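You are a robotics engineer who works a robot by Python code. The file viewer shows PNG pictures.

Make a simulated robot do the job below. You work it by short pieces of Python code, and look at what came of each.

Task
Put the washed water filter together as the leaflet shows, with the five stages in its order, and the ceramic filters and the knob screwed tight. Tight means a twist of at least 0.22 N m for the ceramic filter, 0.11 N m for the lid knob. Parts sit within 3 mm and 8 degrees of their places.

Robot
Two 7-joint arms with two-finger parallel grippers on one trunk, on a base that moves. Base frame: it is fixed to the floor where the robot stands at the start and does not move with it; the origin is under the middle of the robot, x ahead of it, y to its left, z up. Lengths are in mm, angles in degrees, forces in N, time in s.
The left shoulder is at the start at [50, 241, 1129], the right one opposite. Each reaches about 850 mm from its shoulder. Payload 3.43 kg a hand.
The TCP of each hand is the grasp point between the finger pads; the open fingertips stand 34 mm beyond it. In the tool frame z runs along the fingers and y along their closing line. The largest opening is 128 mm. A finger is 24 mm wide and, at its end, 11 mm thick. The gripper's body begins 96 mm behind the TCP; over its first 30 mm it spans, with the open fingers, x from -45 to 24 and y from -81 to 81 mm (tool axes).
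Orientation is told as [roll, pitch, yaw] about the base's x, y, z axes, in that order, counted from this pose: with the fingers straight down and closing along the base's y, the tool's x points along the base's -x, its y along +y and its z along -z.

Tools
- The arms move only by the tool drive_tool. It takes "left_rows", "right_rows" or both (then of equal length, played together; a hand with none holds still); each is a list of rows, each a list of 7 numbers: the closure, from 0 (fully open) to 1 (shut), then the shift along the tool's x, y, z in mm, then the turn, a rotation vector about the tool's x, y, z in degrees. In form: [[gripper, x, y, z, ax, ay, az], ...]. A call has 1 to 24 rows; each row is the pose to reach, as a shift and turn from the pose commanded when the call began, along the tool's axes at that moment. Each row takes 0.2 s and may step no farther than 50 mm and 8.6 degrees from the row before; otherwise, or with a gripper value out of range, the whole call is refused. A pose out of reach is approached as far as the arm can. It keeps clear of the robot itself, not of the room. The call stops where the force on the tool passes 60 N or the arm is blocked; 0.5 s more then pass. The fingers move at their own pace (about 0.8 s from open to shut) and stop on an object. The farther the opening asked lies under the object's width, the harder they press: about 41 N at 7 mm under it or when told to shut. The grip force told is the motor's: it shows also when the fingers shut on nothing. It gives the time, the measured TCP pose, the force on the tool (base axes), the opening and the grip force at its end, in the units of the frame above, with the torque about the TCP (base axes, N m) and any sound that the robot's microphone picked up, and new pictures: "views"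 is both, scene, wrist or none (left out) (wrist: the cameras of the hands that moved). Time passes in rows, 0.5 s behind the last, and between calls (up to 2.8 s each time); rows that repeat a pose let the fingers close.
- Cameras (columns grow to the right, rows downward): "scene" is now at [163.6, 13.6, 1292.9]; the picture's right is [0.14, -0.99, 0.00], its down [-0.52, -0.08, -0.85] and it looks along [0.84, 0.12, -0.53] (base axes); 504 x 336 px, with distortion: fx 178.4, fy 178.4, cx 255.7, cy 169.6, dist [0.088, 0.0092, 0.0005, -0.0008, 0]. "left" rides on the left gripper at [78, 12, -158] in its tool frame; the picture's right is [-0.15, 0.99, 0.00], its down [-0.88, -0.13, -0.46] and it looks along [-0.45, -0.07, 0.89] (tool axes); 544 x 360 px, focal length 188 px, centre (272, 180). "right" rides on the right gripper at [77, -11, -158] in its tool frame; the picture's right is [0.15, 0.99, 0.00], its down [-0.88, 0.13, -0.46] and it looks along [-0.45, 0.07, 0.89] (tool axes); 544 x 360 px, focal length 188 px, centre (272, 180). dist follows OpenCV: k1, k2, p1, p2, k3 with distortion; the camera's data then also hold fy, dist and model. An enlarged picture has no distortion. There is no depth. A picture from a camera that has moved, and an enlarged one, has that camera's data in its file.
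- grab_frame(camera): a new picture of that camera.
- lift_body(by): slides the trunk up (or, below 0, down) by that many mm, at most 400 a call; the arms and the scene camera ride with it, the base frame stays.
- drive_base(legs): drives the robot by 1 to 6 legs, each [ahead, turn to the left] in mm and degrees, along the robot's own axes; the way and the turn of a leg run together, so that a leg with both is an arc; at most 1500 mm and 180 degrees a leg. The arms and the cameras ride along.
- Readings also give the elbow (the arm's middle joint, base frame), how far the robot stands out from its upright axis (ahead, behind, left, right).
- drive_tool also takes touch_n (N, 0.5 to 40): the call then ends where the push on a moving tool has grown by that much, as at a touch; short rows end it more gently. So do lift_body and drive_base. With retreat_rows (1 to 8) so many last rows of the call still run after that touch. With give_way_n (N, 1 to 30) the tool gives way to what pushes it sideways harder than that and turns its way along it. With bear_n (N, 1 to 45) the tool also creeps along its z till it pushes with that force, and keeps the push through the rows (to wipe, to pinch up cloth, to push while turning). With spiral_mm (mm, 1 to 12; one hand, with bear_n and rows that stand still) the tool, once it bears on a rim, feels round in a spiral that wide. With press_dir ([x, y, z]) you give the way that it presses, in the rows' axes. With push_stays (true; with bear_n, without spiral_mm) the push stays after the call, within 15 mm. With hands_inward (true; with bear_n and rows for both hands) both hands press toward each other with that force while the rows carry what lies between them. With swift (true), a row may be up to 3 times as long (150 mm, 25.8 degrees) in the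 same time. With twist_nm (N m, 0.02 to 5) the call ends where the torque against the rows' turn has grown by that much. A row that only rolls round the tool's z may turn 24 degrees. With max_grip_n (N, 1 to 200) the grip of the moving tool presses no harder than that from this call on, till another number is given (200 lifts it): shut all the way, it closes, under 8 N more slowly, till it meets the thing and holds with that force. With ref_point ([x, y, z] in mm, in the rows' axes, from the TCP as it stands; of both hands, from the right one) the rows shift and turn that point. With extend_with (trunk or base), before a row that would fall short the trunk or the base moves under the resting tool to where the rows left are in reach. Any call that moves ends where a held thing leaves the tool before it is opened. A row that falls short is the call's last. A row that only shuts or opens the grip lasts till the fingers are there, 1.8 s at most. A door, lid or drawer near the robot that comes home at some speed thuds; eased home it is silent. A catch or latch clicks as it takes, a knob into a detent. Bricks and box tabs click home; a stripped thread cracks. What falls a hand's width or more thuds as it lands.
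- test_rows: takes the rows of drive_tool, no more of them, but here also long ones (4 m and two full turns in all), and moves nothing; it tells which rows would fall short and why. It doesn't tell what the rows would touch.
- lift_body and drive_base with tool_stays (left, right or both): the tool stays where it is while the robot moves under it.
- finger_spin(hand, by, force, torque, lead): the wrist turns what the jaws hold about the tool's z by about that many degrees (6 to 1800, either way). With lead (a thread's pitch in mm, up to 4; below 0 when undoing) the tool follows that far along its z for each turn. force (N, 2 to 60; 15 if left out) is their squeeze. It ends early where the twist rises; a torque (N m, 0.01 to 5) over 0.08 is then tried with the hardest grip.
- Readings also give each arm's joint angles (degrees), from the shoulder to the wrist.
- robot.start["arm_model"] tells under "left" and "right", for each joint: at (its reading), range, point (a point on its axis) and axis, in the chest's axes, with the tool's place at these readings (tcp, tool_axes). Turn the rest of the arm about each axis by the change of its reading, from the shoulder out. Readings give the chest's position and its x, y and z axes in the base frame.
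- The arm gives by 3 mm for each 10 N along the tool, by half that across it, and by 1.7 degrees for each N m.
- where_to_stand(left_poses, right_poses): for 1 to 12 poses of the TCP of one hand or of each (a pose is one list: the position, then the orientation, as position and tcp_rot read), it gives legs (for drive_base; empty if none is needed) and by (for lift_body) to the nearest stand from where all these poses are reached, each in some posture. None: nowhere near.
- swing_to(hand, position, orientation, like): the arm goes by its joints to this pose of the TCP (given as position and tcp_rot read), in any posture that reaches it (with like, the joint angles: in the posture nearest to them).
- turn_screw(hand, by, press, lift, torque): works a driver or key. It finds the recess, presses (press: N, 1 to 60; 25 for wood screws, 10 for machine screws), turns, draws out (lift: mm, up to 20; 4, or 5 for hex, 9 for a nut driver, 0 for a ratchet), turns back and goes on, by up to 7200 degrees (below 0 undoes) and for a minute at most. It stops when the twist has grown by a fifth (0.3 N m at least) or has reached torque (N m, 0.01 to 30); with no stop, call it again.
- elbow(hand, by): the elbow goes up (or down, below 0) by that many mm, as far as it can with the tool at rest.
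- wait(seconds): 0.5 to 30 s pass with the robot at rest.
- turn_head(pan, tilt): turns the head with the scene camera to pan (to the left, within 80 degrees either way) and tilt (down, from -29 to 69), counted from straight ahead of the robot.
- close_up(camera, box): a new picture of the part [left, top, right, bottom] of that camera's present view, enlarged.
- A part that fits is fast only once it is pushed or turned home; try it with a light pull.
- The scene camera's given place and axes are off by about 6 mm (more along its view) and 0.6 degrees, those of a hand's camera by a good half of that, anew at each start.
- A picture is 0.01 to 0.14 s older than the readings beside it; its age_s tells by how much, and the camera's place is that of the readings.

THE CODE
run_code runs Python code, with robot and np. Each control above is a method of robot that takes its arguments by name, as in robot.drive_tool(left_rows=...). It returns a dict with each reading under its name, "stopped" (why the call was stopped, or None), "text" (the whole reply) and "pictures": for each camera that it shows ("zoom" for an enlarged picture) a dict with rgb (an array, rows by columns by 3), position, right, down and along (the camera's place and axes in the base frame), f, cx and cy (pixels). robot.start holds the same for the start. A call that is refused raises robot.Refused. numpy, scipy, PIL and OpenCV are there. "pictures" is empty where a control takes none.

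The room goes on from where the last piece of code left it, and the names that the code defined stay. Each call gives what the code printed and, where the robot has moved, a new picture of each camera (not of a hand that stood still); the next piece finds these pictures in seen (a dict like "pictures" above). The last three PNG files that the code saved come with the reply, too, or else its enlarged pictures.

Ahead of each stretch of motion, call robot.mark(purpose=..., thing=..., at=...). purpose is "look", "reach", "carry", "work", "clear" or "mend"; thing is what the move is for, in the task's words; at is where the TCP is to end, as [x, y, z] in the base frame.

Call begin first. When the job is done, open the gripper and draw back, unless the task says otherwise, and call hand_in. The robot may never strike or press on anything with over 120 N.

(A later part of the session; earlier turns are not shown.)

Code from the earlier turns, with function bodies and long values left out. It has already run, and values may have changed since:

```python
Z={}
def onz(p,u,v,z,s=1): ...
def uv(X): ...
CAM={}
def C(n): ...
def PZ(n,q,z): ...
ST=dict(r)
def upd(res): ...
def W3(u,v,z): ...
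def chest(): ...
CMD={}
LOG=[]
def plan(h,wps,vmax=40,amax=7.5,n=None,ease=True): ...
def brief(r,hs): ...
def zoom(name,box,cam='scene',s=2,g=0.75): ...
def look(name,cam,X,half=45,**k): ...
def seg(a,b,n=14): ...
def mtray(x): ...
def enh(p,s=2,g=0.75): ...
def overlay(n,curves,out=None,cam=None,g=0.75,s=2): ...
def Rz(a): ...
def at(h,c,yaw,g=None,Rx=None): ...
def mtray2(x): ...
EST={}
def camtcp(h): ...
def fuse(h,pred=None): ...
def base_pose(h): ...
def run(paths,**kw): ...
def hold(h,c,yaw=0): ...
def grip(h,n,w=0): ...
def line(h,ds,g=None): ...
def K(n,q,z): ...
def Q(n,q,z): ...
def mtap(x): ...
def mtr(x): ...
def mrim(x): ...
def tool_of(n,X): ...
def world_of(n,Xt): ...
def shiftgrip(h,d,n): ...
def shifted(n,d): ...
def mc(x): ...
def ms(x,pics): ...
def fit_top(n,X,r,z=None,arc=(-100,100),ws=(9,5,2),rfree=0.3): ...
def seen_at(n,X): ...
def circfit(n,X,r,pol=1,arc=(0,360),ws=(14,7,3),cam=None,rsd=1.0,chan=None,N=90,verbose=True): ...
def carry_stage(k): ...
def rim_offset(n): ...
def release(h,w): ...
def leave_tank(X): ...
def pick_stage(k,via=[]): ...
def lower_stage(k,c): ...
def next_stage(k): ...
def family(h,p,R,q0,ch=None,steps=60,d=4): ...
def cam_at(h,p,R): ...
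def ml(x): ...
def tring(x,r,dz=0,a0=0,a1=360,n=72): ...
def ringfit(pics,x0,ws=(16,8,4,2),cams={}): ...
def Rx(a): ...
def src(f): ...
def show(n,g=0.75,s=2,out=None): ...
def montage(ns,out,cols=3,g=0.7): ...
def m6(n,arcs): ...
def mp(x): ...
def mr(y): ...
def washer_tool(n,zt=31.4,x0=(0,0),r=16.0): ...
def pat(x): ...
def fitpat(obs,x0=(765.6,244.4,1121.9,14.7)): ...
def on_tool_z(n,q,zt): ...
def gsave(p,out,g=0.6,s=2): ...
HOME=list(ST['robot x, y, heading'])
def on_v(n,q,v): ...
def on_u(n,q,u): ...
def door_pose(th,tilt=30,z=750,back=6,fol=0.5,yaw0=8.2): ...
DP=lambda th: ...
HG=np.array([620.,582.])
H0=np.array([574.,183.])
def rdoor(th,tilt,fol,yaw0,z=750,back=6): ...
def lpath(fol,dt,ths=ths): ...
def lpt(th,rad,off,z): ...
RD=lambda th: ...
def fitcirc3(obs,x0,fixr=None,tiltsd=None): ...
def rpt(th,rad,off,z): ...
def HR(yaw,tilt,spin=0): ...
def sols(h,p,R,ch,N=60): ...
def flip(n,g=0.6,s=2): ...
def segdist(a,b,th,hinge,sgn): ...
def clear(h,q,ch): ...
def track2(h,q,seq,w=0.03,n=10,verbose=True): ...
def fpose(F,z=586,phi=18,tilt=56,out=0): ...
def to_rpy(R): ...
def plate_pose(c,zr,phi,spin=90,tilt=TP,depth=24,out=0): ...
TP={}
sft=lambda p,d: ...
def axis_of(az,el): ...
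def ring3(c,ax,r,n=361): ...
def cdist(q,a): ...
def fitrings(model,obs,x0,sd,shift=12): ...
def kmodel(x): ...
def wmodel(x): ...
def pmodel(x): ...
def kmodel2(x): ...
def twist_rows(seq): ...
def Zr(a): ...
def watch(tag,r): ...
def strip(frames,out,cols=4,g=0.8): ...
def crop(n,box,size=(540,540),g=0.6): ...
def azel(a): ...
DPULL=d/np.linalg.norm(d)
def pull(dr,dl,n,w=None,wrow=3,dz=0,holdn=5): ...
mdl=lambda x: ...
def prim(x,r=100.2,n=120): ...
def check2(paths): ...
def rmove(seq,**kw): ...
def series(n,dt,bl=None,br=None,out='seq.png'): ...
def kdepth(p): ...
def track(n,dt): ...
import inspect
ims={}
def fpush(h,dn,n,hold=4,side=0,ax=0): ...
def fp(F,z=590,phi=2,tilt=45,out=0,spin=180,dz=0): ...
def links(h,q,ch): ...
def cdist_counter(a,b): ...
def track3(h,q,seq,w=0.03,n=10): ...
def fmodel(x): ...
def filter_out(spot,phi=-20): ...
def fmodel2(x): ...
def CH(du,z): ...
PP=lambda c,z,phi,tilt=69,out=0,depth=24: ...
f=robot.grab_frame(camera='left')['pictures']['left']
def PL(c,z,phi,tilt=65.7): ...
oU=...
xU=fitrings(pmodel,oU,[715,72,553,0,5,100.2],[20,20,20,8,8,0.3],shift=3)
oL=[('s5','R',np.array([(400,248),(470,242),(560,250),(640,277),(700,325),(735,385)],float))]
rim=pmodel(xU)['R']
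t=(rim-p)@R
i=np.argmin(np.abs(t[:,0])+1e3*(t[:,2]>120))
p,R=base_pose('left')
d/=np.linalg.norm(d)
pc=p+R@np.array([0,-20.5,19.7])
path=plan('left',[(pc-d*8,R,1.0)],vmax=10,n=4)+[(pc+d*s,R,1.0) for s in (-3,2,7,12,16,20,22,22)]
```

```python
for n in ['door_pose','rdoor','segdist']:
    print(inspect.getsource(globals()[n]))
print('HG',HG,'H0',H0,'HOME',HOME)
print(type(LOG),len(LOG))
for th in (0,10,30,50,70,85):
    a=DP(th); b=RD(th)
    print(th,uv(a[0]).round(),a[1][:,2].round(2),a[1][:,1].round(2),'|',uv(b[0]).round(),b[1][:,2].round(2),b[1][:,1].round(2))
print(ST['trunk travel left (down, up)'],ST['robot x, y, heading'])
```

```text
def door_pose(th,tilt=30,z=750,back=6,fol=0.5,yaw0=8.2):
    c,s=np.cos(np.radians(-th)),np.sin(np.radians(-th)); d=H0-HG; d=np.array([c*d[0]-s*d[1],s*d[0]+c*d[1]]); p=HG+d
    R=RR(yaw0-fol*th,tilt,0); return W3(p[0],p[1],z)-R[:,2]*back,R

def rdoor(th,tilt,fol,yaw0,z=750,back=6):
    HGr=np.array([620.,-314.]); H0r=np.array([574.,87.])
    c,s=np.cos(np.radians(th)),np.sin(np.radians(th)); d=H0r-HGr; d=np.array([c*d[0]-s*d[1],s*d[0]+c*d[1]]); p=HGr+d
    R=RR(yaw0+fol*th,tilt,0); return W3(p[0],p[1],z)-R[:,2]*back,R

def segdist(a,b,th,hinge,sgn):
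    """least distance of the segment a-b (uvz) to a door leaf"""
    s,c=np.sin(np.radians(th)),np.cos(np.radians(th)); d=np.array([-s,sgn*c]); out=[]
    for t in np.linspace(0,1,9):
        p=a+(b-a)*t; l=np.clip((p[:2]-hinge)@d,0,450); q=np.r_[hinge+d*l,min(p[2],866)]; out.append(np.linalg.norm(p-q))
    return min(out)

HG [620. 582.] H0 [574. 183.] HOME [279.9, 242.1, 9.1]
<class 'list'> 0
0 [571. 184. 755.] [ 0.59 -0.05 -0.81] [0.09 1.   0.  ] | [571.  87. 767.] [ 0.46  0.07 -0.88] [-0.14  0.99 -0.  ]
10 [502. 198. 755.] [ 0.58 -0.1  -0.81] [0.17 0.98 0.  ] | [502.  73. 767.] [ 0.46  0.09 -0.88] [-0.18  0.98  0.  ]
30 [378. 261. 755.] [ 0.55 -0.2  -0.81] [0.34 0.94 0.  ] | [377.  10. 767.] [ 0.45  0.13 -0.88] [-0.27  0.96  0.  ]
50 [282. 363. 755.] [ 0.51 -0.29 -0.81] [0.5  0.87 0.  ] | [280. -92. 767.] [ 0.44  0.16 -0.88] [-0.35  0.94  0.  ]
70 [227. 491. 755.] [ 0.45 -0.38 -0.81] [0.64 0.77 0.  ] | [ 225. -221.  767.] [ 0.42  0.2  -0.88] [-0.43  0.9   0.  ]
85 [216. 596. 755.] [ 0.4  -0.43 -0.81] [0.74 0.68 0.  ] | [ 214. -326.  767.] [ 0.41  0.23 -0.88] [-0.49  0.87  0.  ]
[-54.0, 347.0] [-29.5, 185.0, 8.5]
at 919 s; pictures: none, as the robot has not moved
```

```python
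ch=chest(); cu=uv(ch[0]); print(cu)
ch3=(ch[0]+W3(-112,0,0)+[0,0,1215-ch[0][2]],ch[1]); sh3=ch3[0]-ch[0]
def doorpush(h,th,rad,gap=0):
    """shut fingertips on the outer face of a door that stands th open"""
    f=np.clip(th/85,0,1); tilt=55-20*f; z=812+12*f
    if h=='left': R=HR(-10-22*f,tilt,0); tip=lpt(th,rad,-(8+18+13+gap),z)
    else: R=HR(8+4*f,tilt,180); tip=rpt(th,rad,-(8+18+13+gap),z)
    return tip-R[:,2]*(34.4-10*(1-f)*0),R
for h,th0,rad in [('left',88,330),('right',80,300)]:
    q=np.array(ST[h+'_joint angles']); p,R=EST[h]; p=p+sh3
    a=doorpush(h,th0,rad,gap=25)
    seq=[(p,R,ch3),(a[0]+[0,0,110],a[1],ch3),(*a,ch3)]+[(*doorpush(h,th,rad),ch3) for th in (th0,70,55,40,25,10,0)]
    print(h); track3(h,q,seq)
print(uv(lpt(0,300,0,800)),uv(rpt(0,300,0,800)))
```

```text
[ -7.5 186.9 884.4]
left
   [272. 637. 962.] err 0.0 marg 15 jump 22 door,wall [191 831] counter [319. 184.  72.] el [-133.  733. 1233.] wr [ 157.  709. 1156.] [73.0, 105.0, -88.0, 114.0, 107.0, -44.0, -33.0]
   [272. 637. 852.] err 0.0 marg 31 jump 2 door,wall [ 170 1100] counter [445. 355. 291.] el [ -85.  739. 1222.] wr [ 157.  709. 1046.] [55.0, 96.0, -91.0, 106.0, 112.0, -24.0, -44.0]
   [272. 612. 852.] err 0.0 marg 34 jump 1 door,wall [ 154 1106] counter [444. 354. 294.] el [ -79.  739. 1223.] wr [ 158.  684. 1046.] [44.0, 95.0, -81.0, 110.0, 102.0, -22.0, -33.0]
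   [280. 508. 849.] err 0.0 marg 20 jump 7 door,wall [ 104 1104] counter [445. 352. 284.] el [ -50.  737. 1190.] wr [ 151.  578. 1033.] [36.0, 87.0, -74.0, 124.0, 42.0, -24.0, 32.0]
   [311. 428. 845.] err 0.0 marg 18 jump 3 door,wall [  97 1084] counter [428. 327. 252.] el [  -5.  717. 1122.] wr [ 167.  492. 1021.] [34.0, 72.0, -71.0, 126.0, 22.0, -40.0, 51.0]
   [361. 358. 842.] err 0.0 marg 19 jump 2 door,wall [ 102 1035] counter [390. 282. 201.] el [  46.  668. 1057.] wr [ 203.  416. 1007.] [35.0, 54.0, -69.0, 119.0, 15.0, -51.0, 56.0]
   [428. 303. 838.] err 0.0 marg 26 jump 2 door,wall [ 85 972] counter [334. 221. 137.] el [  93.  605. 1020.] wr [256. 354. 992.] [39.0, 38.0, -69.0, 105.0, 10.0, -55.0, 57.0]
   [506. 268. 834.] err 0.0 marg 41 jump 2 door,wall [ 80 907] counter [267. 148.  71.] el [ 132.  540. 1010.] wr [322. 309. 978.] [44.0, 24.0, -67.0, 85.0, 6.0, -50.0, 58.0]
   [561. 257. 832.] err 0.0 marg 38 jump 2 door,wall [ 82 863] counter [217.  95.  39.] el [ 156.  496. 1015.] wr [371. 290. 967.] [47.0, 15.0, -67.0, 69.0, 4.0, -44.0, 59.0]
right
   [ 295. -321.  961.] err 0.0 marg 31 jump 10 door,wall [246   3] counter [487. 361. 248.] el [-135. -357. 1214.] wr [ 159. -350. 1152.] [88.0, 107.0, -100.0, 111.0, -88.0, 42.0, -9.0]
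   [ 295. -321.  851.] err 0.0 marg 33 jump 4 door,wall [150   3] counter [442. 340. 265.] el [ -79. -364. 1225.] wr [ 159. -350. 1042.] [55.0, 97.0, -93.0, 103.0, -88.0, 17.0, -10.0]
   [ 299. -297.  851.] err 0.0 marg 37 jump 2 door,wall [136   3] counter [438. 336. 264.] el [ -70. -364. 1227.] wr [ 163. -325. 1042.] [41.0, 96.0, -80.0, 107.0, -103.0, 16.0, 7.0]
   [ 306. -245.  849.] err 0.0 marg 27 jump 4 door,wall [109   3] counter [436. 332. 256.] el [ -60. -364. 1215.] wr [ 162. -274. 1033.] [43.0, 93.0, -82.0, 114.0, -137.0, 19.0, 42.0]
   [ 334. -172.  845.] err 0.0 marg 7 jump 3 door,wall [91  3] counter [417. 308. 228.] el [ -29. -359. 1170.] wr [ 178. -201. 1021.] [30.0, 83.0, -68.0, 119.0, -157.0, 31.0, 62.0]
   [ 379. -108.  842.] err 0.0 marg 5 jump 3 door,wall [91 10] counter [380. 267. 183.] el [ -17. -322. 1066.] wr [ 213. -137. 1007.] [12.0, 62.0, -40.0, 116.0, -159.0, 45.0, 48.0]
   [439. -59. 838.] err 0.0 marg 1 jump 3 door,wall [78 52] counter [328. 211. 125.] el [  11. -251.  988.] wr [263. -88. 992.] [14.0, 42.0, -33.0, 106.0, -163.0, 51.0, 35.0]
   [510. -28. 834.] err 23.0 marg 0 jump 2 door,wall [ 70 121] counter [265. 146.  74.] el [  67. -210.  983.] wr [325. -56. 978.] [26.0, 33.0, -40.0, 90.0, -164.0, 46.0, 36.0]
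   [561. -18. 832.] err 26.6 marg 0 jump 1 door,wall [ 72 157] counter [219.  98.  45.] el [ 112. -195. 1004.] wr [370. -45. 967.] [37.0, 30.0, -50.0, 77.0, -164.0, 38.0, 43.0]
[628. 282. 800.] [628. -14. 800.]
at 919 s; pictures: none, as the robot has not moved
```

```python
def doorpush(h,th,rad,gap=0):
    """shut fingertips on the outer face of a door that stands th open"""
    f=np.clip(th/85,0,1); tilt=53-18*f; z=808+16*f; off=-(8+18+gap+(6+10*f))
    if h=='left': R=HR(-8-12*f,tilt,0); tip=lpt(th,rad,off,z)
    else: R=HR(8-8*f,tilt,180); tip=rpt(th,rad,off,z)
    return tip-R[:,2]*34.4,R
for cz in (1110,1170):
  ch3=(ch[0]+W3(-108,0,0)+[0,0,cz-ch[0][2]],ch[1]); sh3=ch3[0]-ch[0]
  for h,th0,rad in [('left',88,240),('right',80,200)]:
    q=np.array(ST[h+'_joint angles']); p,R=EST[h]; p=p+sh3
    a=doorpush(h,th0,rad,gap=25)
    seq=[(p,R,ch3)]+([(W3(440,330,930),HR(-20,48,45),ch3)] if h=='left' else [])+[(a[0]+[0,0,95],a[1],ch3),(*a,ch3)]+[(*doorpush(h,th,rad),ch3) for th in (th0,60,40,20,0)]
    print(cz,h); track3(h,q,seq)
```

```text
1110 left
   [440. 330. 930.] err 0.0 marg 25 jump 8 door,wall [115 803] counter [279. 161.  83.] el [ 139.  658. 1074.] wr [ 275.  390. 1088.] [79.0, 51.0, -82.0, 119.0, 46.0, -62.0, 11.0]
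   [360. 639. 947.] err 0.0 marg 22 jump 6 door,wall [ 153 1043] counter [361. 231. 124.] el [ -62.  739. 1114.] wr [ 232.  686. 1140.] [79.0, 92.0, -74.0, 107.0, 96.0, -60.0, -7.0]
   [360. 639. 852.] err 0.0 marg 37 jump 2 door,wall [ 154 1106] counter [374. 272. 201.] el [ -57.  739. 1108.] wr [ 232.  686. 1046.] [64.0, 91.0, -76.0, 106.0, 92.0, -43.0, -8.0]
   [360. 614. 852.] err 0.0 marg 35 jump 1 door,wall [ 141 1106] counter [373. 271. 205.] el [ -51.  739. 1106.] wr [ 233.  661. 1046.] [63.0, 90.0, -75.0, 109.0, 87.0, -44.0, -1.0]
   [375. 495. 846.] err 0.0 marg 21 jump 4 door,wall [  95 1096] counter [370. 263. 189.] el [   2.  729. 1074.] wr [ 229.  538. 1026.] [60.0, 78.0, -74.0, 123.0, 54.0, -47.0, 38.0]
   [420. 422. 840.] err 0.0 marg 21 jump 2 door,wall [  85 1062] counter [336. 224. 145.] el [  71.  695. 1031.] wr [ 260.  461. 1008.] [59.0, 62.0, -74.0, 119.0, 38.0, -55.0, 53.0]
   [488. 370. 834.] err 0.0 marg 26 jump 2 door,wall [  65 1008] counter [279. 162.  86.] el [ 130.  642. 1000.] wr [313. 404. 990.] [60.0, 46.0, -74.0, 106.0, 30.0, -57.0, 57.0]
   [569. 346. 829.] err 0.0 marg 40 jump 2 door,wall [ 53 952] counter [208.  86.  39.] el [171. 585. 987.] wr [382. 372. 971.] [62.0, 33.0, -73.0, 86.0, 25.0, -52.0, 56.0]
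1110 right
   [ 393. -337.  946.] err 0.0 marg 33 jump 7 door,wall [222   3] counter [398. 268. 162.] el [ -45. -364. 1111.] wr [ 254. -338. 1137.] [97.0, 91.0, -92.0, 99.0, -95.0, 59.0, 10.0]
   [ 393. -337.  851.] err 0.0 marg 45 jump 3 door,wall [135   3] counter [353. 244. 167.] el [ -39. -363. 1105.] wr [ 254. -338. 1042.] [72.0, 90.0, -85.0, 98.0, -99.0, 42.0, 12.0]
   [ 397. -312.  851.] err 0.0 marg 43 jump 1 door,wall [124   4] counter [349. 239. 168.] el [ -32. -363. 1102.] wr [ 258. -314. 1042.] [63.0, 88.0, -75.0, 101.0, -104.0, 44.0, 19.0]
   [ 409. -242.  846.] err 0.0 marg 34 jump 2 door,wall [94  4] counter [344. 232. 156.] el [ -15. -360. 1091.] wr [ 257. -248. 1026.] [61.0, 85.0, -75.0, 110.0, -120.0, 42.0, 36.0]
   [ 445. -181.  840.] err 0.0 marg 31 jump 1 door,wall [85  8] counter [316. 201. 121.] el [  28. -347. 1064.] wr [ 280. -193. 1008.] [59.0, 75.0, -73.0, 110.0, -133.0, 44.0, 46.0]
   [ 501. -138.  834.] err 0.0 marg 24 jump 1 door,wall [76 22] counter [268. 149.  76.] el [  77. -321. 1036.] wr [ 325. -157.  990.] [59.0, 63.0, -73.0, 101.0, -140.0, 43.0, 48.0]
   [ 569. -118.  829.] err 0.0 marg 24 jump 2 door,wall [64 49] counter [208.  86.  39.] el [ 121. -286. 1016.] wr [ 382. -144.  971.] [61.0, 52.0, -73.0, 86.0, -140.0, 37.0, 43.0]
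1170 left
   [440. 330. 930.] err 0.0 marg 27 jump 8 door,wall [151 802] counter [287. 160.  57.] el [ 134.  655. 1102.] wr [ 275.  390. 1088.] [71.0, 50.0, -83.0, 117.0, 36.0, -57.0, 13.0]
   [360. 639. 947.] err 0.0 marg 23 jump 7 door,wall [ 168 1040] counter [361. 231. 124.] el [ -62.  739. 1172.] wr [ 232.  686. 1140.] [68.0, 92.0, -74.0, 107.0, 93.0, -49.0, -8.0]
   [360. 639. 852.] err 0.0 marg 38 jump 2 door,wall [ 154 1105] counter [374. 272. 201.] el [ -43.  738. 1155.] wr [ 232.  686. 1046.] [54.0, 88.0, -76.0, 102.0, 89.0, -34.0, -9.0]
   [360. 614. 852.] err 0.0 marg 38 jump 1 door,wall [ 141 1104] counter [373. 271. 205.] el [ -38.  737. 1151.] wr [ 233.  661. 1046.] [52.0, 87.0, -74.0, 106.0, 82.0, -35.0, -0.0]
   [375. 495. 846.] err 0.0 marg 26 jump 5 door,wall [  95 1091] counter [370. 263. 189.] el [   7.  724. 1110.] wr [ 229.  538. 1026.] [49.0, 75.0, -73.0, 118.0, 43.0, -41.0, 42.0]
   [420. 422. 840.] err 0.0 marg 26 jump 2 door,wall [  94 1052] counter [336. 224. 145.] el [  65.  686. 1057.] wr [ 260.  461. 1008.] [48.0, 59.0, -71.0, 114.0, 29.0, -50.0, 54.0]
   [488. 370. 834.] err 0.0 marg 31 jump 2 door,wall [ 79 996] counter [279. 162.  86.] el [ 117.  629. 1022.] wr [313. 404. 990.] [50.0, 43.0, -71.0, 100.0, 22.0, -52.0, 57.0]
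   [569. 346. 829.] err 0.0 marg 46 jump 2 door,wall [ 73 936] counter [208.  86.  39.] el [ 158.  569. 1010.] wr [382. 372. 971.] [54.0, 30.0, -70.0, 79.0, 18.0, -46.0, 56.0]
1170 right
   [ 393. -337.  946.] err 0.0 marg 33 jump 8 door,wall [222   3] counter [398. 268. 163.] el [ -44. -364. 1168.] wr [ 254. -338. 1137.] [89.0, 91.0, -95.0, 99.0, -97.0, 48.0, 11.0]
   [ 393. -337.  851.] err 0.0 marg 45 jump 3 door,wall [135   3] counter [353. 244. 167.] el [ -24. -362. 1154.] wr [ 254. -338. 1042.] [63.0, 86.0, -85.0, 94.0, -103.0, 33.0, 15.0]
   [ 397. -312.  851.] err 0.0 marg 47 jump 1 door,wall [124   6] counter [349. 239. 168.] el [ -19. -360. 1147.] wr [ 258. -314. 1042.] [55.0, 85.0, -76.0, 97.0, -109.0, 35.0, 22.0]
   [ 409. -242.  846.] err 0.0 marg 35 jump 2 door,wall [94  7] counter [344. 232. 156.] el [  -4. -356. 1129.] wr [ 257. -248. 1026.] [49.0, 81.0, -71.0, 106.0, -129.0, 36.0, 41.0]
   [ 445. -181.  840.] err 0.0 marg 22 jump 1 door,wall [85 12] counter [316. 201. 121.] el [  28. -338. 1085.] wr [ 280. -193. 1008.] [42.0, 70.0, -62.0, 105.0, -142.0, 40.0, 47.0]
   [ 501. -138.  834.] err 0.0 marg 17 jump 1 door,wall [79 32] counter [268. 150.  76.] el [  69. -305. 1043.] wr [ 325. -157.  990.] [42.0, 58.0, -59.0, 96.0, -147.0, 41.0, 44.0]
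   [ 569. -118.  829.] err 0.0 marg 17 jump 2 door,wall [70 66] counter [208.  86.  39.] el [ 112. -265. 1025.] wr [ 382. -144.  971.] [48.0, 47.0, -61.0, 79.0, -146.0, 33.0, 37.0]
at 919 s; pictures: none, as the robot has not moved
```

```python
FLW=f; gsave(FLW,'w1.png',g=0.9)
FRW=robot.grab_frame(camera='right')['pictures']['right']; gsave(FRW,'w2.png',g=0.9)
gsave(ims['left'],'w3.png',g=0.9)
print(uv(FLW['position']),uv(FRW['position']),uv(ims['left']['position']))
```

```text
[ 470.2   92.8 1034.6] [ 562.8 -141.6 1169.6] [534.1  54.8 955.9]
at 919 s; pictures: w1.png, w2.png, w3.png
```

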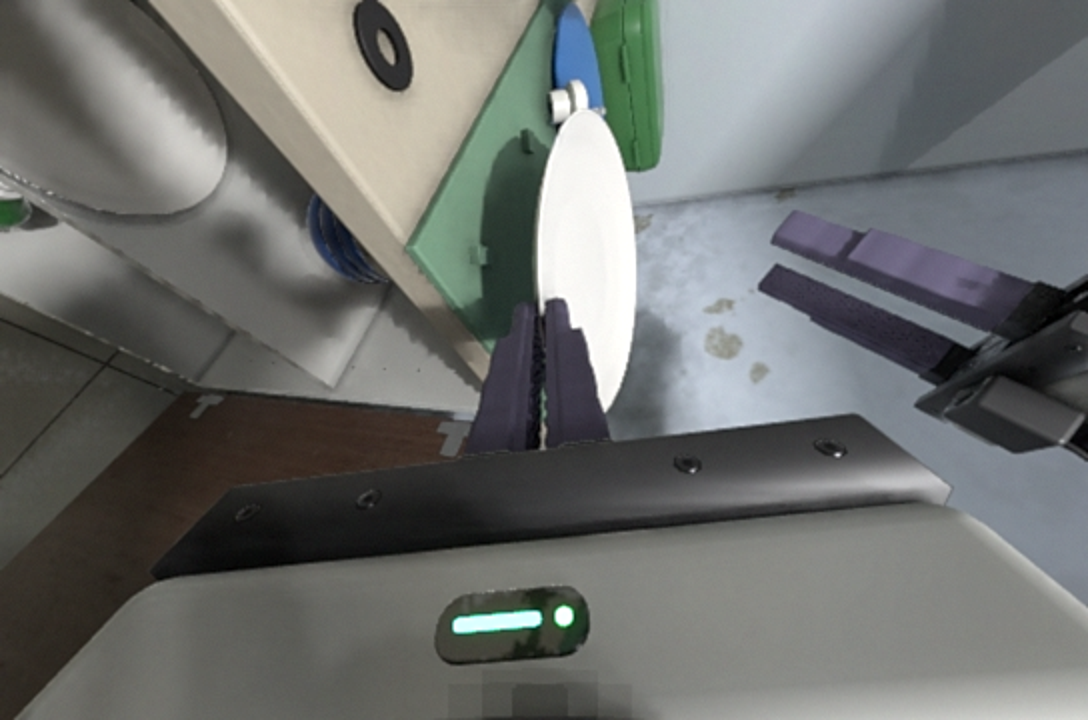

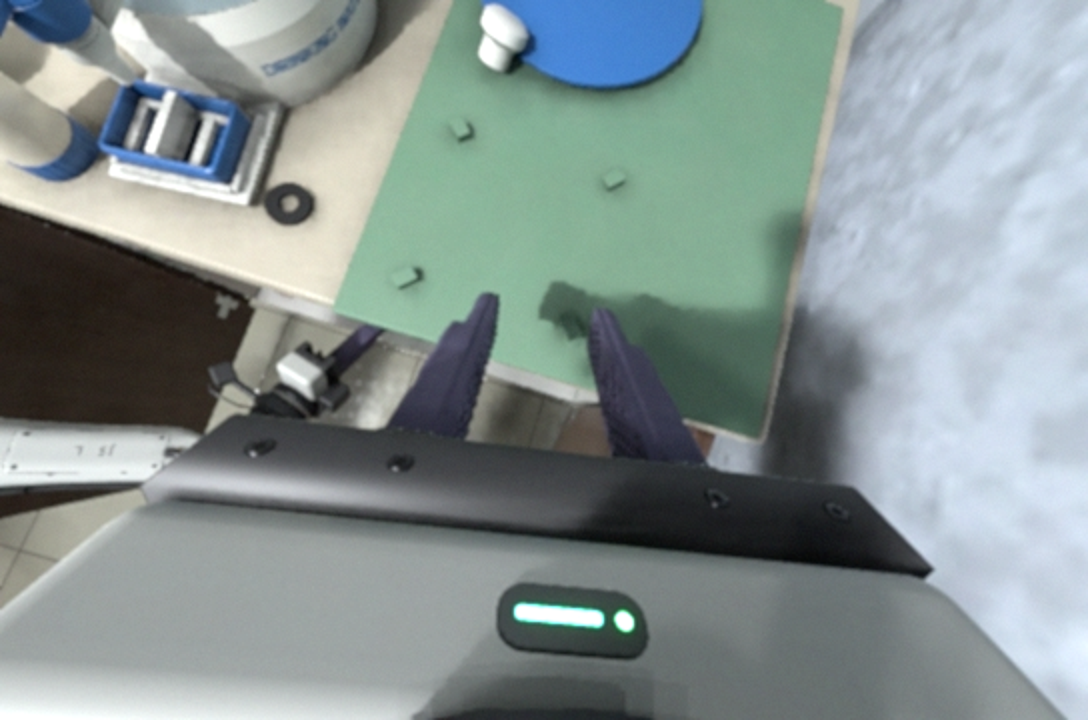

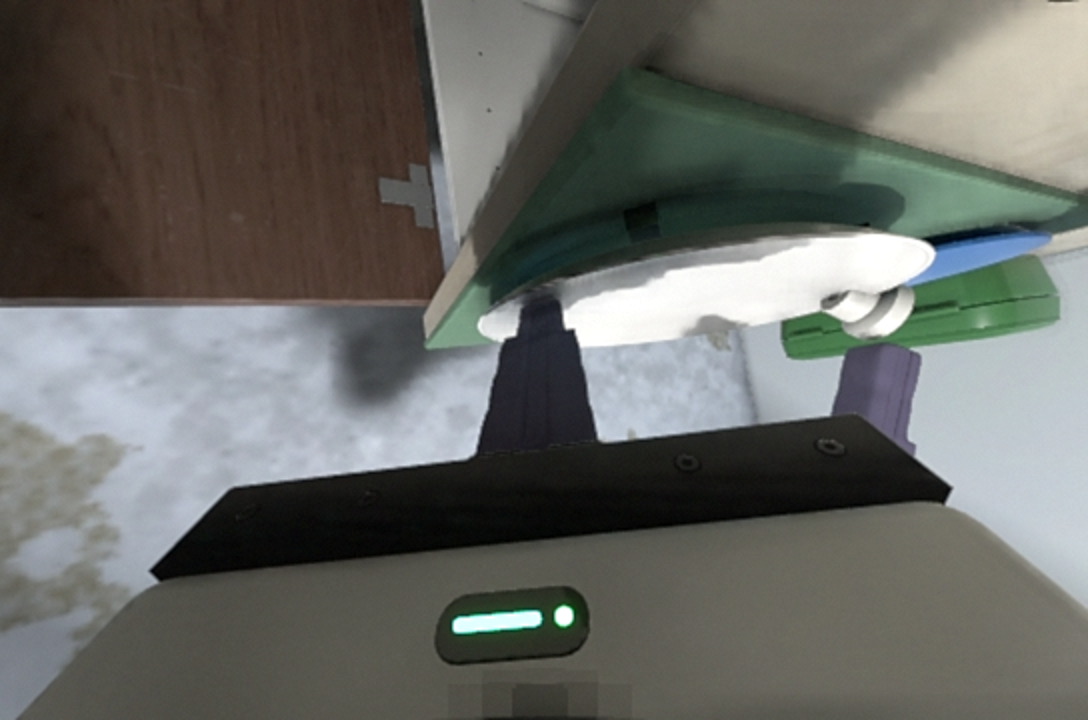

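```python
robot.mark(purpose='clear',thing='cupboard',at=W3(458,100,895).round().tolist())
r=upd(robot.drive_base(legs=[[-155,0]])); brief(r,['left']); print(r['robot x, y, heading'])
if not r['stopped'] and uv(r['left_position'])[0]<480:
    r=upd(robot.lift_body(by=332)); brief(r,['left','right']); print(uv(r['chest position']),r['stands out'],uv(r['left_elbow']),uv(r['right_elbow']),r['trunk travel left (down, up)'])
EST.clear(); CMD.clear(); fuse('left'); fuse('right')
f=robot.grab_frame(camera='scene')['pictures']['scene']; Z['sd']=f; CAM['sd']='scene'; gsave(f,'sd.png',g=0.55)
```

```text
left pos [444.5, 165.2, 562.3] uv [463.5 100.1 562.3] rot [61.5, 1.7, -97.0] F [0.5, -0.5, -0.2] T [0.0, -0.03, 0.03] w 0.1 gf 31.9 q [  83.   -4. -123.   74.   16.  -54.   20.]
t 920.0 stopped: None ['stops so far: 2, the hardest at 61 N']
[-187.6, 162.5, 9.2]
left pos [444.1, 165.1, 893.3] uv [463.1 100.1 893.3] rot [61.5, 1.8, -97.0] F [0.7, 0.1, 0.1] T [0.01, 0.06, 0.0] w 0.1 gf 31.7 q [  83.   -4. -123.   74.   16.  -54.   20.]
right pos [455.4, -87.6, 1326.0] uv [ 438.2 -151.7 1326. ] rot [0.3, 34.9, -162.0] F [0.3, 0.2, 0.0] T [0.02, 0.02, 0.02] w 49.2 gf 0.0 q [ 141.   45. -116.   69.  -69.   79.   11.]
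t 924.5 stopped: None ['stops so far: 2, the hardest at 61 N']
[-161.2  184.6 1217.4] [659.0, 280.0, 298.0, 515.0] [ 191.7  393.6 1171.9] [  47.  -259.4 1389.7] [-389.0, 12.0]
left est [443.7 164.1 893.9] uv [462.6  99.2 893.9] read-est [ 0.4  1.  -0.6] cam-est [-0.3 -0.7  0.5]
right est [ 455.   -87.2 1325.8] uv [ 437.9 -151.2 1325.8] read-est [ 0.4 -0.4  0.2] cam-est [-0.3  0.3 -0.2]
at 925 s; pictures: scene, right, left, sd.png
```

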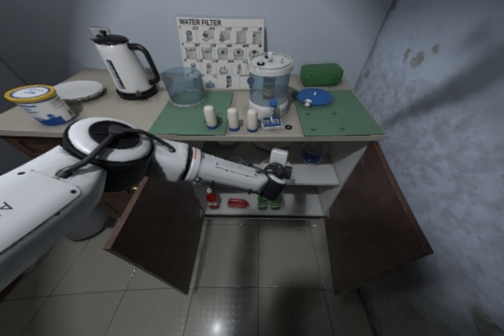

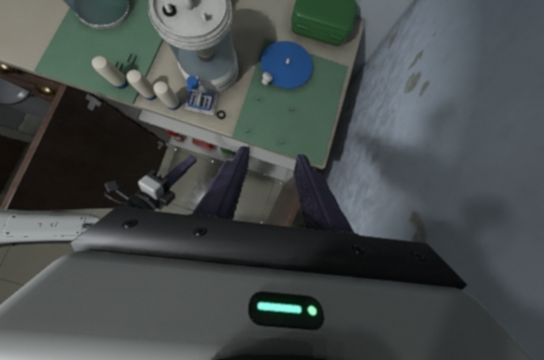

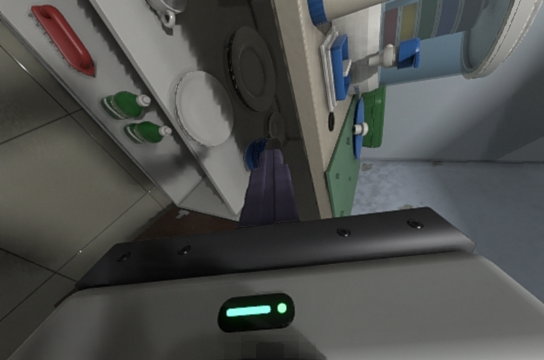

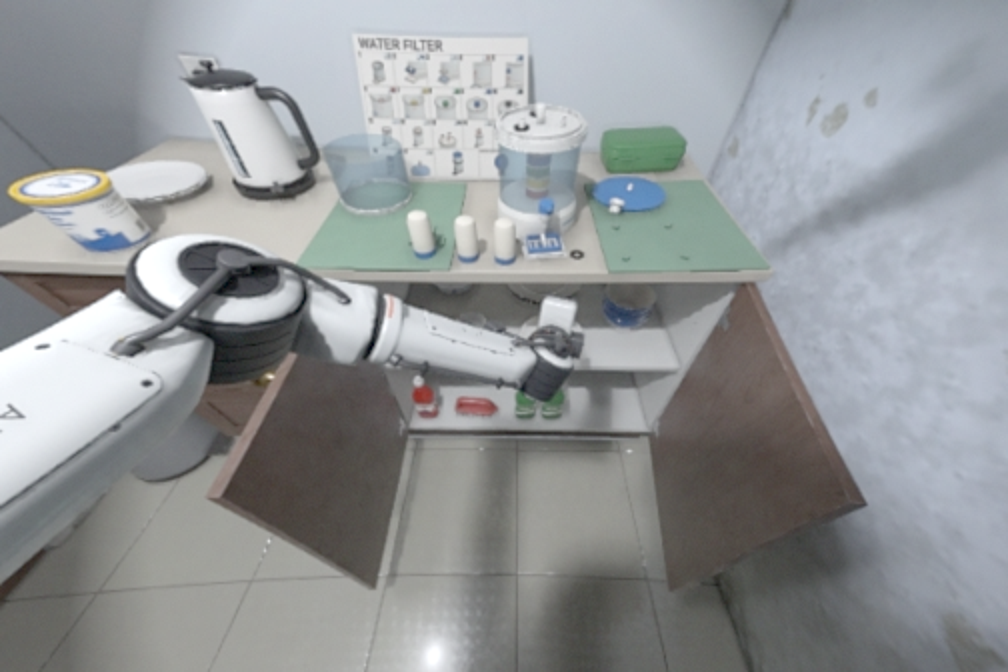

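```python
zoom('dl',[90,160,190,260],g=0.55); zoom('dr',[320,130,450,320],g=0.5)
for nm,q,z in [('L out',(208,496),866),('L in',(221,499),866),('L mid out',(285,358),866),('R out',(865,503),866),('R in',(850,505),866),('R hinge out',(756,284),866),('wall',(718,585),0),('wall2',(750,670),0)]:
    print(nm,uv(PZ('sd',q,z)).round())
print([ (th,uv(lpt(th,445,-26,866)).round()) for th in (84,86,88,90)],[ (th,uv(rpt(th,445,-26,866)).round()) for th in (76,78,80,82)])
```

```text
L out [171. 571. 866.]
L in [167. 554. 866.]
L mid out [394. 578. 866.]
R out [ 169. -246.  866.]
R in [ 165. -228.  866.]
R hinge out [ 589. -310.  866.]
wall [ 214. -434.   -0.]
wall2 [  43. -438.    0.]
[(84, array([176., 553., 866.])), (86, array([175., 569., 866.])), (88, array([175., 584., 866.])), (90, array([175., 600., 866.]))] [(76, array([ 184., -224.,  866.])), (78, array([ 181., -239.,  866.])), (80, array([ 179., -254.,  866.])), (82, array([ 177., -270.,  866.]))]
at 925 s; pictures: dl.png, dr.png
```

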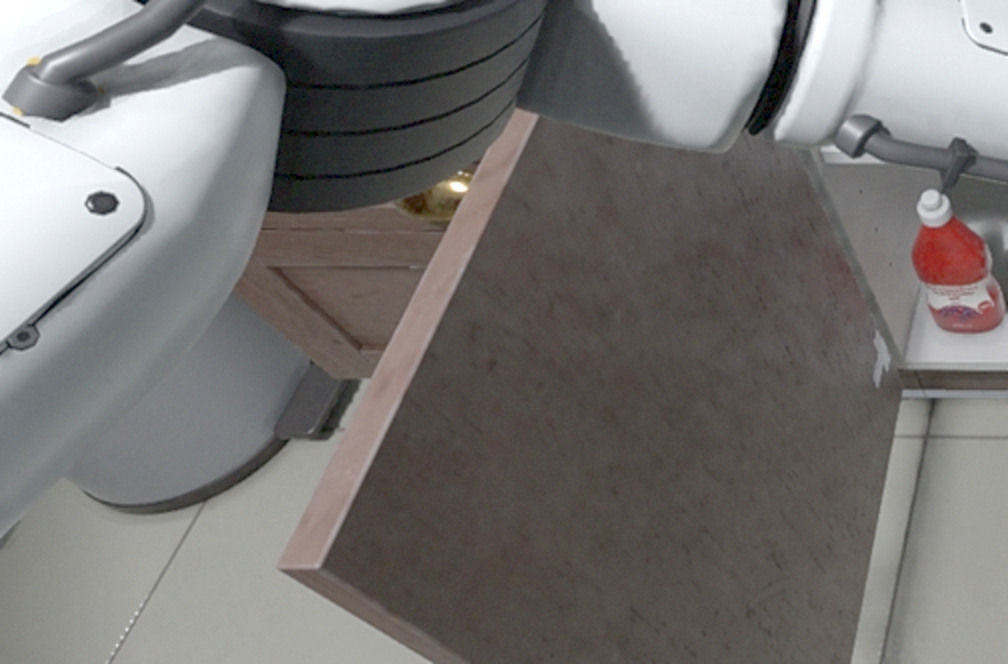

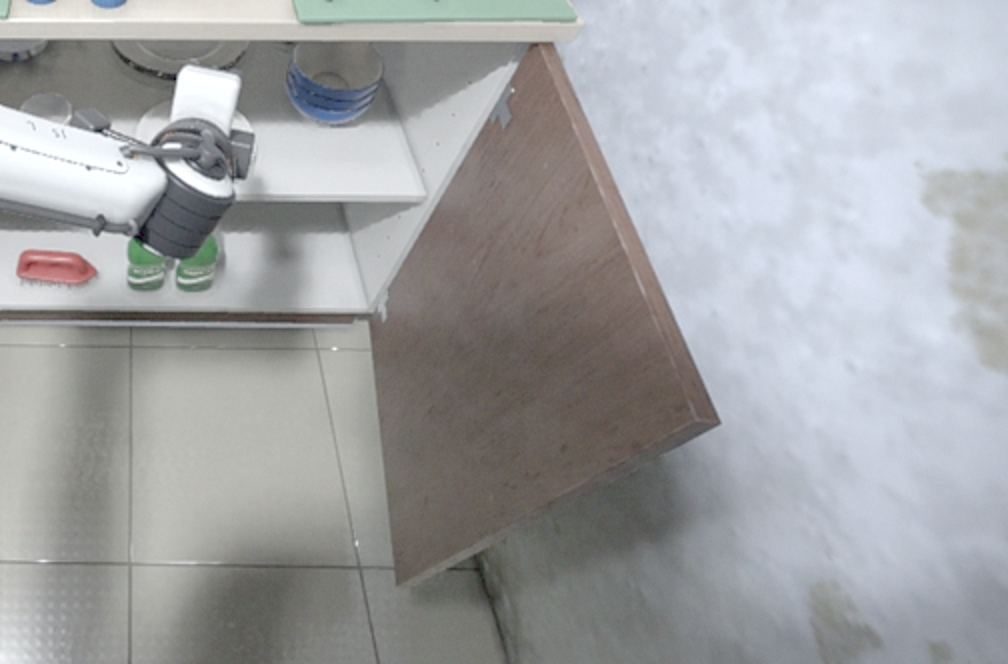

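```python
def doorpush(h,th,rad,gap=0):
    """shut fingertips on the outer face of a door that stands th open"""
    f=np.clip(th/85,0,1); tilt=53-18*f; z=817+9*f; off=-(13+7+8*f+gap)
    if h=='left': R=HR(-8-12*f,tilt,0); tip=lpt(th,rad,off,z)
    else: R=HR(12-12*f,tilt,180); tip=rpt(th,rad,off,z)
    return tip-R[:,2]*34.4,R
RADS={'left':240,'right':200}; TH0={'left':88,'right':80}
ch=chest(); paths={}
for h in ('left','right'):
    a=doorpush(h,TH0[h],RADS[h],gap=18); wp=([(W3(430,330,935),HR(-18,48,50),1.0)] if h=='left' else [])+[(a[0]+[0,0,75],a[1],1.0)]
    track3(h,np.array(ST[h+'_joint angles']),[(*EST[h],ch)]+[(w[0],w[1],ch) for w in wp]+[(*a,ch)]+[(*doorpush(h,th,RADS[h]),ch) for th in (60,30,0)],w=0.01)
    paths[h]=wp
pL=plan('left',paths['left'],vmax=45,amax=8.2); pR=plan('right',paths['right'],n=len(pL))
robot.mark(purpose='reach',thing='cupboard doors',at=doorpush('left',88,240)[0].round().tolist())
if check2({'left':pL,'right':pR}):
    r=run({'left':pL,'right':pR}); print(uv(r['left_elbow']),uv(r['right_elbow']),r['stands out'])
```

```text
[430. 330. 935.] err 0.0 marg 25 jump 5 door,wall [204 789] counter [337. 203.  91.] el [ 115.  632. 1175.] wr [ 263.  384. 1093.] [80.0, 45.0, -101.0, 106.0, 32.0, -47.0, 19.0]
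   [360. 618. 929.] err 0.0 marg 34 jump 8 door,wall [ 180 1018] counter [372. 240. 132.] el [ -50.  730. 1200.] wr [ 233.  665. 1123.] [76.0, 81.0, -92.0, 98.0, 88.0, -40.0, -5.0]
   [360. 618. 854.] err 0.0 marg 47 jump 1 door,wall [ 144 1090] counter [374. 272. 201.] el [ -32.  723. 1176.] wr [ 233.  665. 1048.] [64.0, 76.0, -90.0, 92.0, 86.0, -30.0, -6.0]
   [382. 484. 850.] err 0.0 marg 41 jump 6 door,wall [ 100 1065] counter [365. 257. 181.] el [  14.  698. 1140.] wr [ 236.  527. 1030.] [59.0, 64.0, -86.0, 103.0, 42.0, -36.0, 43.0]
   [463. 387. 844.] err 0.0 marg 41 jump 2 door,wall [101 992] counter [301. 184. 103.] el [  87.  624. 1087.] wr [ 295.  423. 1006.] [57.0, 43.0, -81.0, 90.0, 26.0, -42.0, 57.0]
   [581. 346. 838.] err 0.0 marg 43 jump 5 door,wall [114 882] counter [199.  74.  28.] el [ 147.  515. 1073.] wr [394. 372. 980.] [60.0, 20.0, -80.0, 53.0, 24.0, -31.0, 55.0]
   [ 396. -316.  928.] err 0.0 marg 31 jump 8 door,wall [199  11] counter [385. 258. 162.] el [ -25. -355. 1216.] wr [ 258. -318. 1119.] [95.0, 78.0, -113.0, 90.0, -100.0, 36.0, 18.0]
   [ 396. -316.  853.] err 0.0 marg 35 jump 2 door,wall [128  12] counter [350. 240. 163.] el [  -7. -348. 1184.] wr [ 258. -318. 1044.] [74.0, 74.0, -102.0, 83.0, -104.0, 27.0, 20.0]
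   [ 416. -231.  850.] err 0.0 marg 35 jump 3 door,wall [98 20] counter [339. 226. 148.] el [  10. -337. 1159.] wr [ 264. -240. 1030.] [64.0, 69.0, -91.0, 91.0, -129.0, 30.0, 42.0]
   [ 482. -152.  844.] err 0.0 marg 24 jump 2 door,wall [90 33] counter [285. 166.  86.] el [  61. -296. 1117.] wr [ 312. -175. 1006.] [58.0, 55.0, -83.0, 82.0, -140.0, 29.0, 46.0]
   [ 581. -120.  838.] err 0.0 marg 25 jump 7 door,wall [88 76] counter [197.  73.  28.] el [ 133. -219. 1110.] wr [ 397. -159.  980.] [66.0, 36.0, -93.0, 51.0, -114.0, 12.0, 22.0]
every row is in reach
left pos [266.8, 663.2, 930.9] uv [358.7 618.4 930.9] rot [0.2, -35.1, -11.9] F [0.2, -0.1, 0.5] T [-0.03, -0.01, -0.02] w 0.1 gf 31.8 q [ 106.   80. -125.   98.   92.  -35.   -4.]
right pos [439.8, -258.4, 928.5] uv [ 398.4 -318.5  928.5] rot [0.2, 36.1, -170.6] F [0.7, -0.4, 0.3] T [-0.03, 0.0, 0.01] w 0.0 gf 31.2 q [ 103.   78. -123.   89.  -97.   35.   17.]
t 928.8 stopped: None ["left joints allow a turn about the tool's z of: [160.0, -180.0]", "right joints allow a turn about the tool's z of: [150.0, -190.0]", 'stops so far: 2, the hardest at 61 N']
left est [267.6 663.5 930.1] uv [359.5 618.5 930.1] read-est [-0.8 -0.3  0.8] cam-est [-0.3  0.3  0.6]
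right est [ 438.7 -256.6  928.6] uv [ 397.7 -316.5  928.6] read-est [ 1.1 -1.8 -0.1] cam-est [1.  1.6 0.5]
[ -44.8  728.4 1223.3] [ -22.9 -353.6 1221.6] [583.0, 280.0, 602.0, 596.0]
at 929 s; pictures: scene, right, left
```

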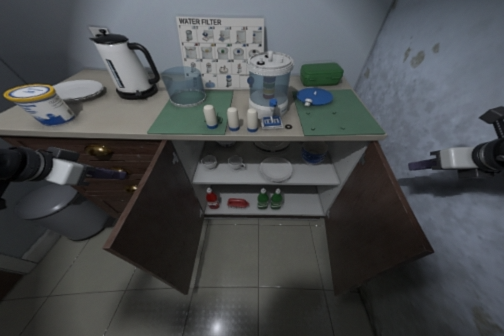

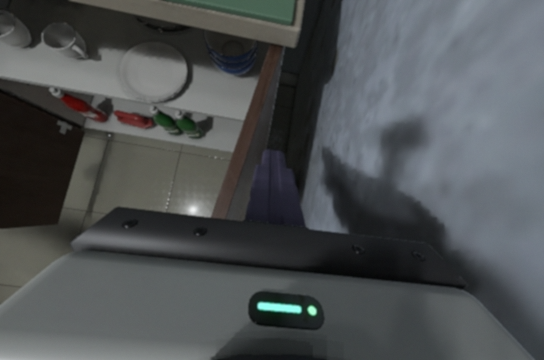

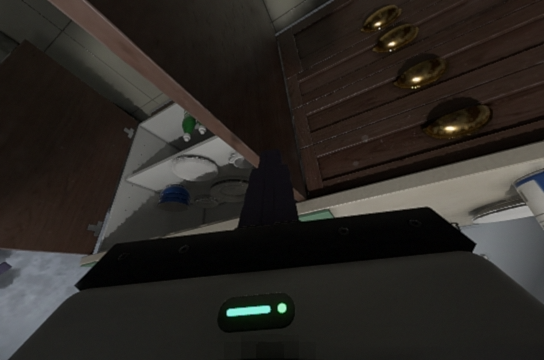

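```python
Z['dl']=seen['left']; CAM['dl']='left'; Z['dr']=seen['right']; CAM['dr']='right'
print('left outer top edge',[uv(onz(C('dl'),*q,866,1)).round() for q in [(262,160),(180,92),(100,25)]],'right',[uv(onz(C('dr'),*q,866,1)).round() for q in [(226,215),(253,130),(280,60)]])
paths={}
for h in ('left','right'):
    t0=TH0[h]; a=doorpush(h,t0,RADS[h],gap=16)
    p1=plan(h,[(*a,1.0)],vmax=25,n=5)
    ths=np.interp(np.arange(1,20),[0,2,4,16,19],[t0+4,t0-1,t0-8,30,24])
    paths[h]=p1+[(*doorpush(h,th,RADS[h]),1.0) for th in ths]
robot.mark(purpose='work',thing='cupboard doors',at=doorpush('left',2,240)[0].round().tolist())
ok=check2({h:paths[h]+[(*doorpush(h,th,RADS[h]),1.0) for th in (15,8,2)] for h in paths})
```

```text
left outer top edge [array([419., 579., 866.]), array([288., 572., 866.]), array([231., 570., 866.])] right [array([ 353., -270.,  866.]), array([ 466., -286.,  866.]), array([ 574., -307.,  866.])]
every row is in reach
at 929 s; pictures: scene
```

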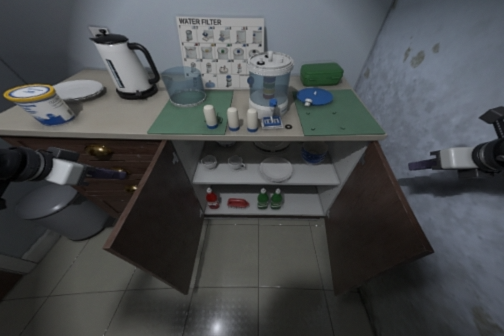

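```python
r=run(paths); print(uv(r['left_elbow']),uv(r['right_elbow']),r['text'][-300:])
f=robot.grab_frame(camera='scene')['pictures']['scene']; Z['sd']=f; gsave(f,'sd.png',g=0.55)
```

```text
left pos [425.3, 439.5, 843.6] uv [483.6 374.3 843.6] rot [0.1, -47.8, -3.3] F [0.1, 0.2, 0.1] T [0.0, -0.02, -0.03] w 0.1 gf 31.7 q [  71.   38. -101.   85.   25.  -37.   73.]
right pos [516.1, -71.5, 843.0] uv [ 500.6 -144.4  843. ] rot [0.0, 47.9, -163.5] F [-0.1, 0.3, -0.2] T [0.03, 0.0, -0.02] w 0.0 gf 30.8 q [  74.   51. -106.   78. -144.   21.   63.]
t 934.1 stopped: None ["left joints allow a turn about the tool's z of: [290.0, -200.0]", "right joints allow a turn about the tool's z of: [200.0, -270.0]", 'stops so far: 2, the hardest at 61 N']
left est [425.7 438.8 843.7] uv [484.  373.6 843.7] read-est [-0.4  0.7 -0.1] cam-est [-0.2 -0.6  1.4]
right est [514.9 -69.2 843.2] uv [ 499.8 -142.   843.2] read-est [ 1.2 -2.3 -0.2] cam-est [-1.4  0.2  1. ]
[ 122.6  603.3 1130.7] [  92.5 -285.5 1156. ] wn, up): [-389.0, 12.0]
robot x, y, heading: [-186.1, 157.5, 8.8]
stands out: [691.0, 280.0, 487.0, 536.0]
chest position: [-185.7, 159.7, 1217.0]
chest axes: [[0.9883, 0.1528, 0.0], [-0.1528, 0.9883, -0.0001], [-0.0001, 0.0001, 1.0]]
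head pan, tilt: [-0.1, 48.0]
stops so far: 2, the hardest at 61 N
at 934 s; pictures: scene, right, left, sd.png
```

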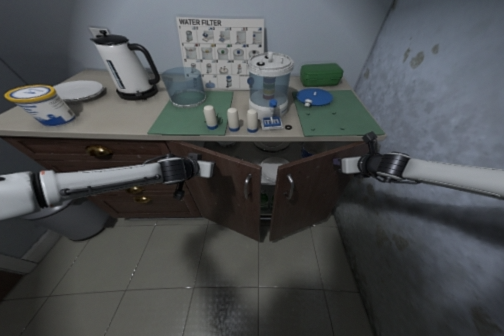

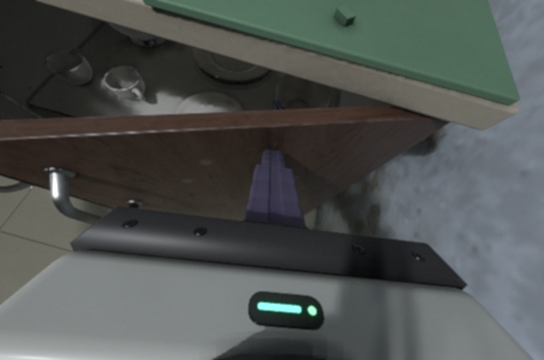

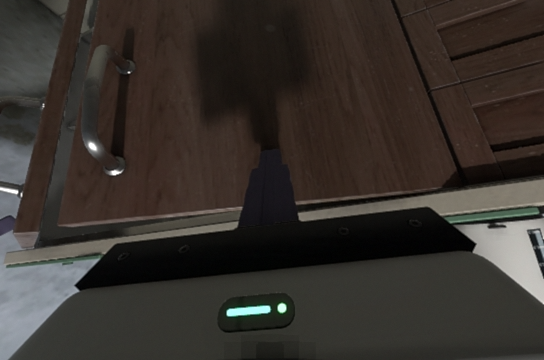

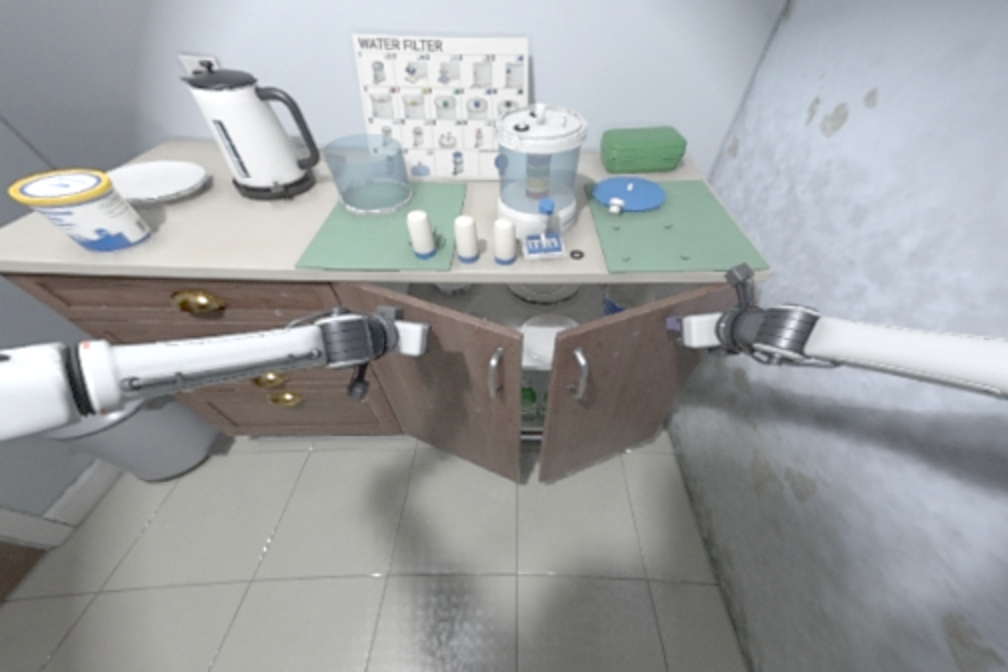

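```python
print(uv(PZ('sd',(521,338),866)),uv(PZ('sd',(556,333),866)))
paths={h:[(*doorpush(h,th,RADS[h]),1.0) for th in (22,19.5,17,14.5,12,9.5,7,5,3.2,1.8,0.8)] for h in ('left','right')}
r=run(paths,touch_n=7); print(r['text'][-300:])
f=robot.grab_frame(camera='scene')['pictures']['scene']; Z['sd']=f; gsave(f,'sd.png',g=0.55)
```

```text
[441.1 170.8 866. ] [453.8 104.8 866. ]
left off by [-4.  -0.3  0.5]
right off by [-2.8 -3.7  0.9]
left pos [518.2, 424.6, 838.4] uv [573.5 346.3 838.4] rot [-0.3, -52.6, 0.5] F [-0.1, 0.5, 0.7] T [0.02, -0.02, -0.01] w 0.1 gf 31.7 q [ 69.  22. -99.  57.  26. -28.  72.]
right pos [586.7, -39.8, 838.8] uv [ 575.  -123.1  838.8] rot [0.1, 52.9, -159.7] F [-2.1, -0.6, -0.1] T [-0.01, 0.0, -0.05] w 0.0 gf 30.1 q [  76.   36. -116.   54. -133.    6.   58.]
t 938.7 stopped: stopped in row 11 (right hand): the force on the tool changed by as much as was asked; the commanded pose now lies on the row's line, as far along as the tool got ["left joints allow a turn about the tool's z of: [300.0, -190.0]", "right joints allow a turn about the tool's z of: [220.0, -270.0]", 'heard: click, click', 'stops so far: 2, the hardest at 61 N', "stopped in row 11 (right hand): the force on the tool changed by as much as was asked; the commanded pose now lies on the row's line, as far along as the tool got"]
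left est [517.  424.7 838.7] uv [572.3 346.6 838.7] read-est [ 1.2 -0.1 -0.3] cam-est [-0.9  0.   0.2]
right est [586.  -38.4 838.6] uv [ 574.6 -121.6  838.6] read-est [ 0.7 -1.4  0.2] cam-est [-0.5  1.1 -0.1]
[-0.1528, 0.9883, 0.0001], [-0.0001, -0.0001, 1.0]]
head pan, tilt: [-0.1, 48.0]
heard: click, click
stops so far: 2, the hardest at 61 N
stopped in row 11 (right hand): the force on the tool changed by as much as was asked; the commanded pose now lies on the row's line, as far along as the tool got
at 939 s; pictures: scene, right, left, sd.png
```

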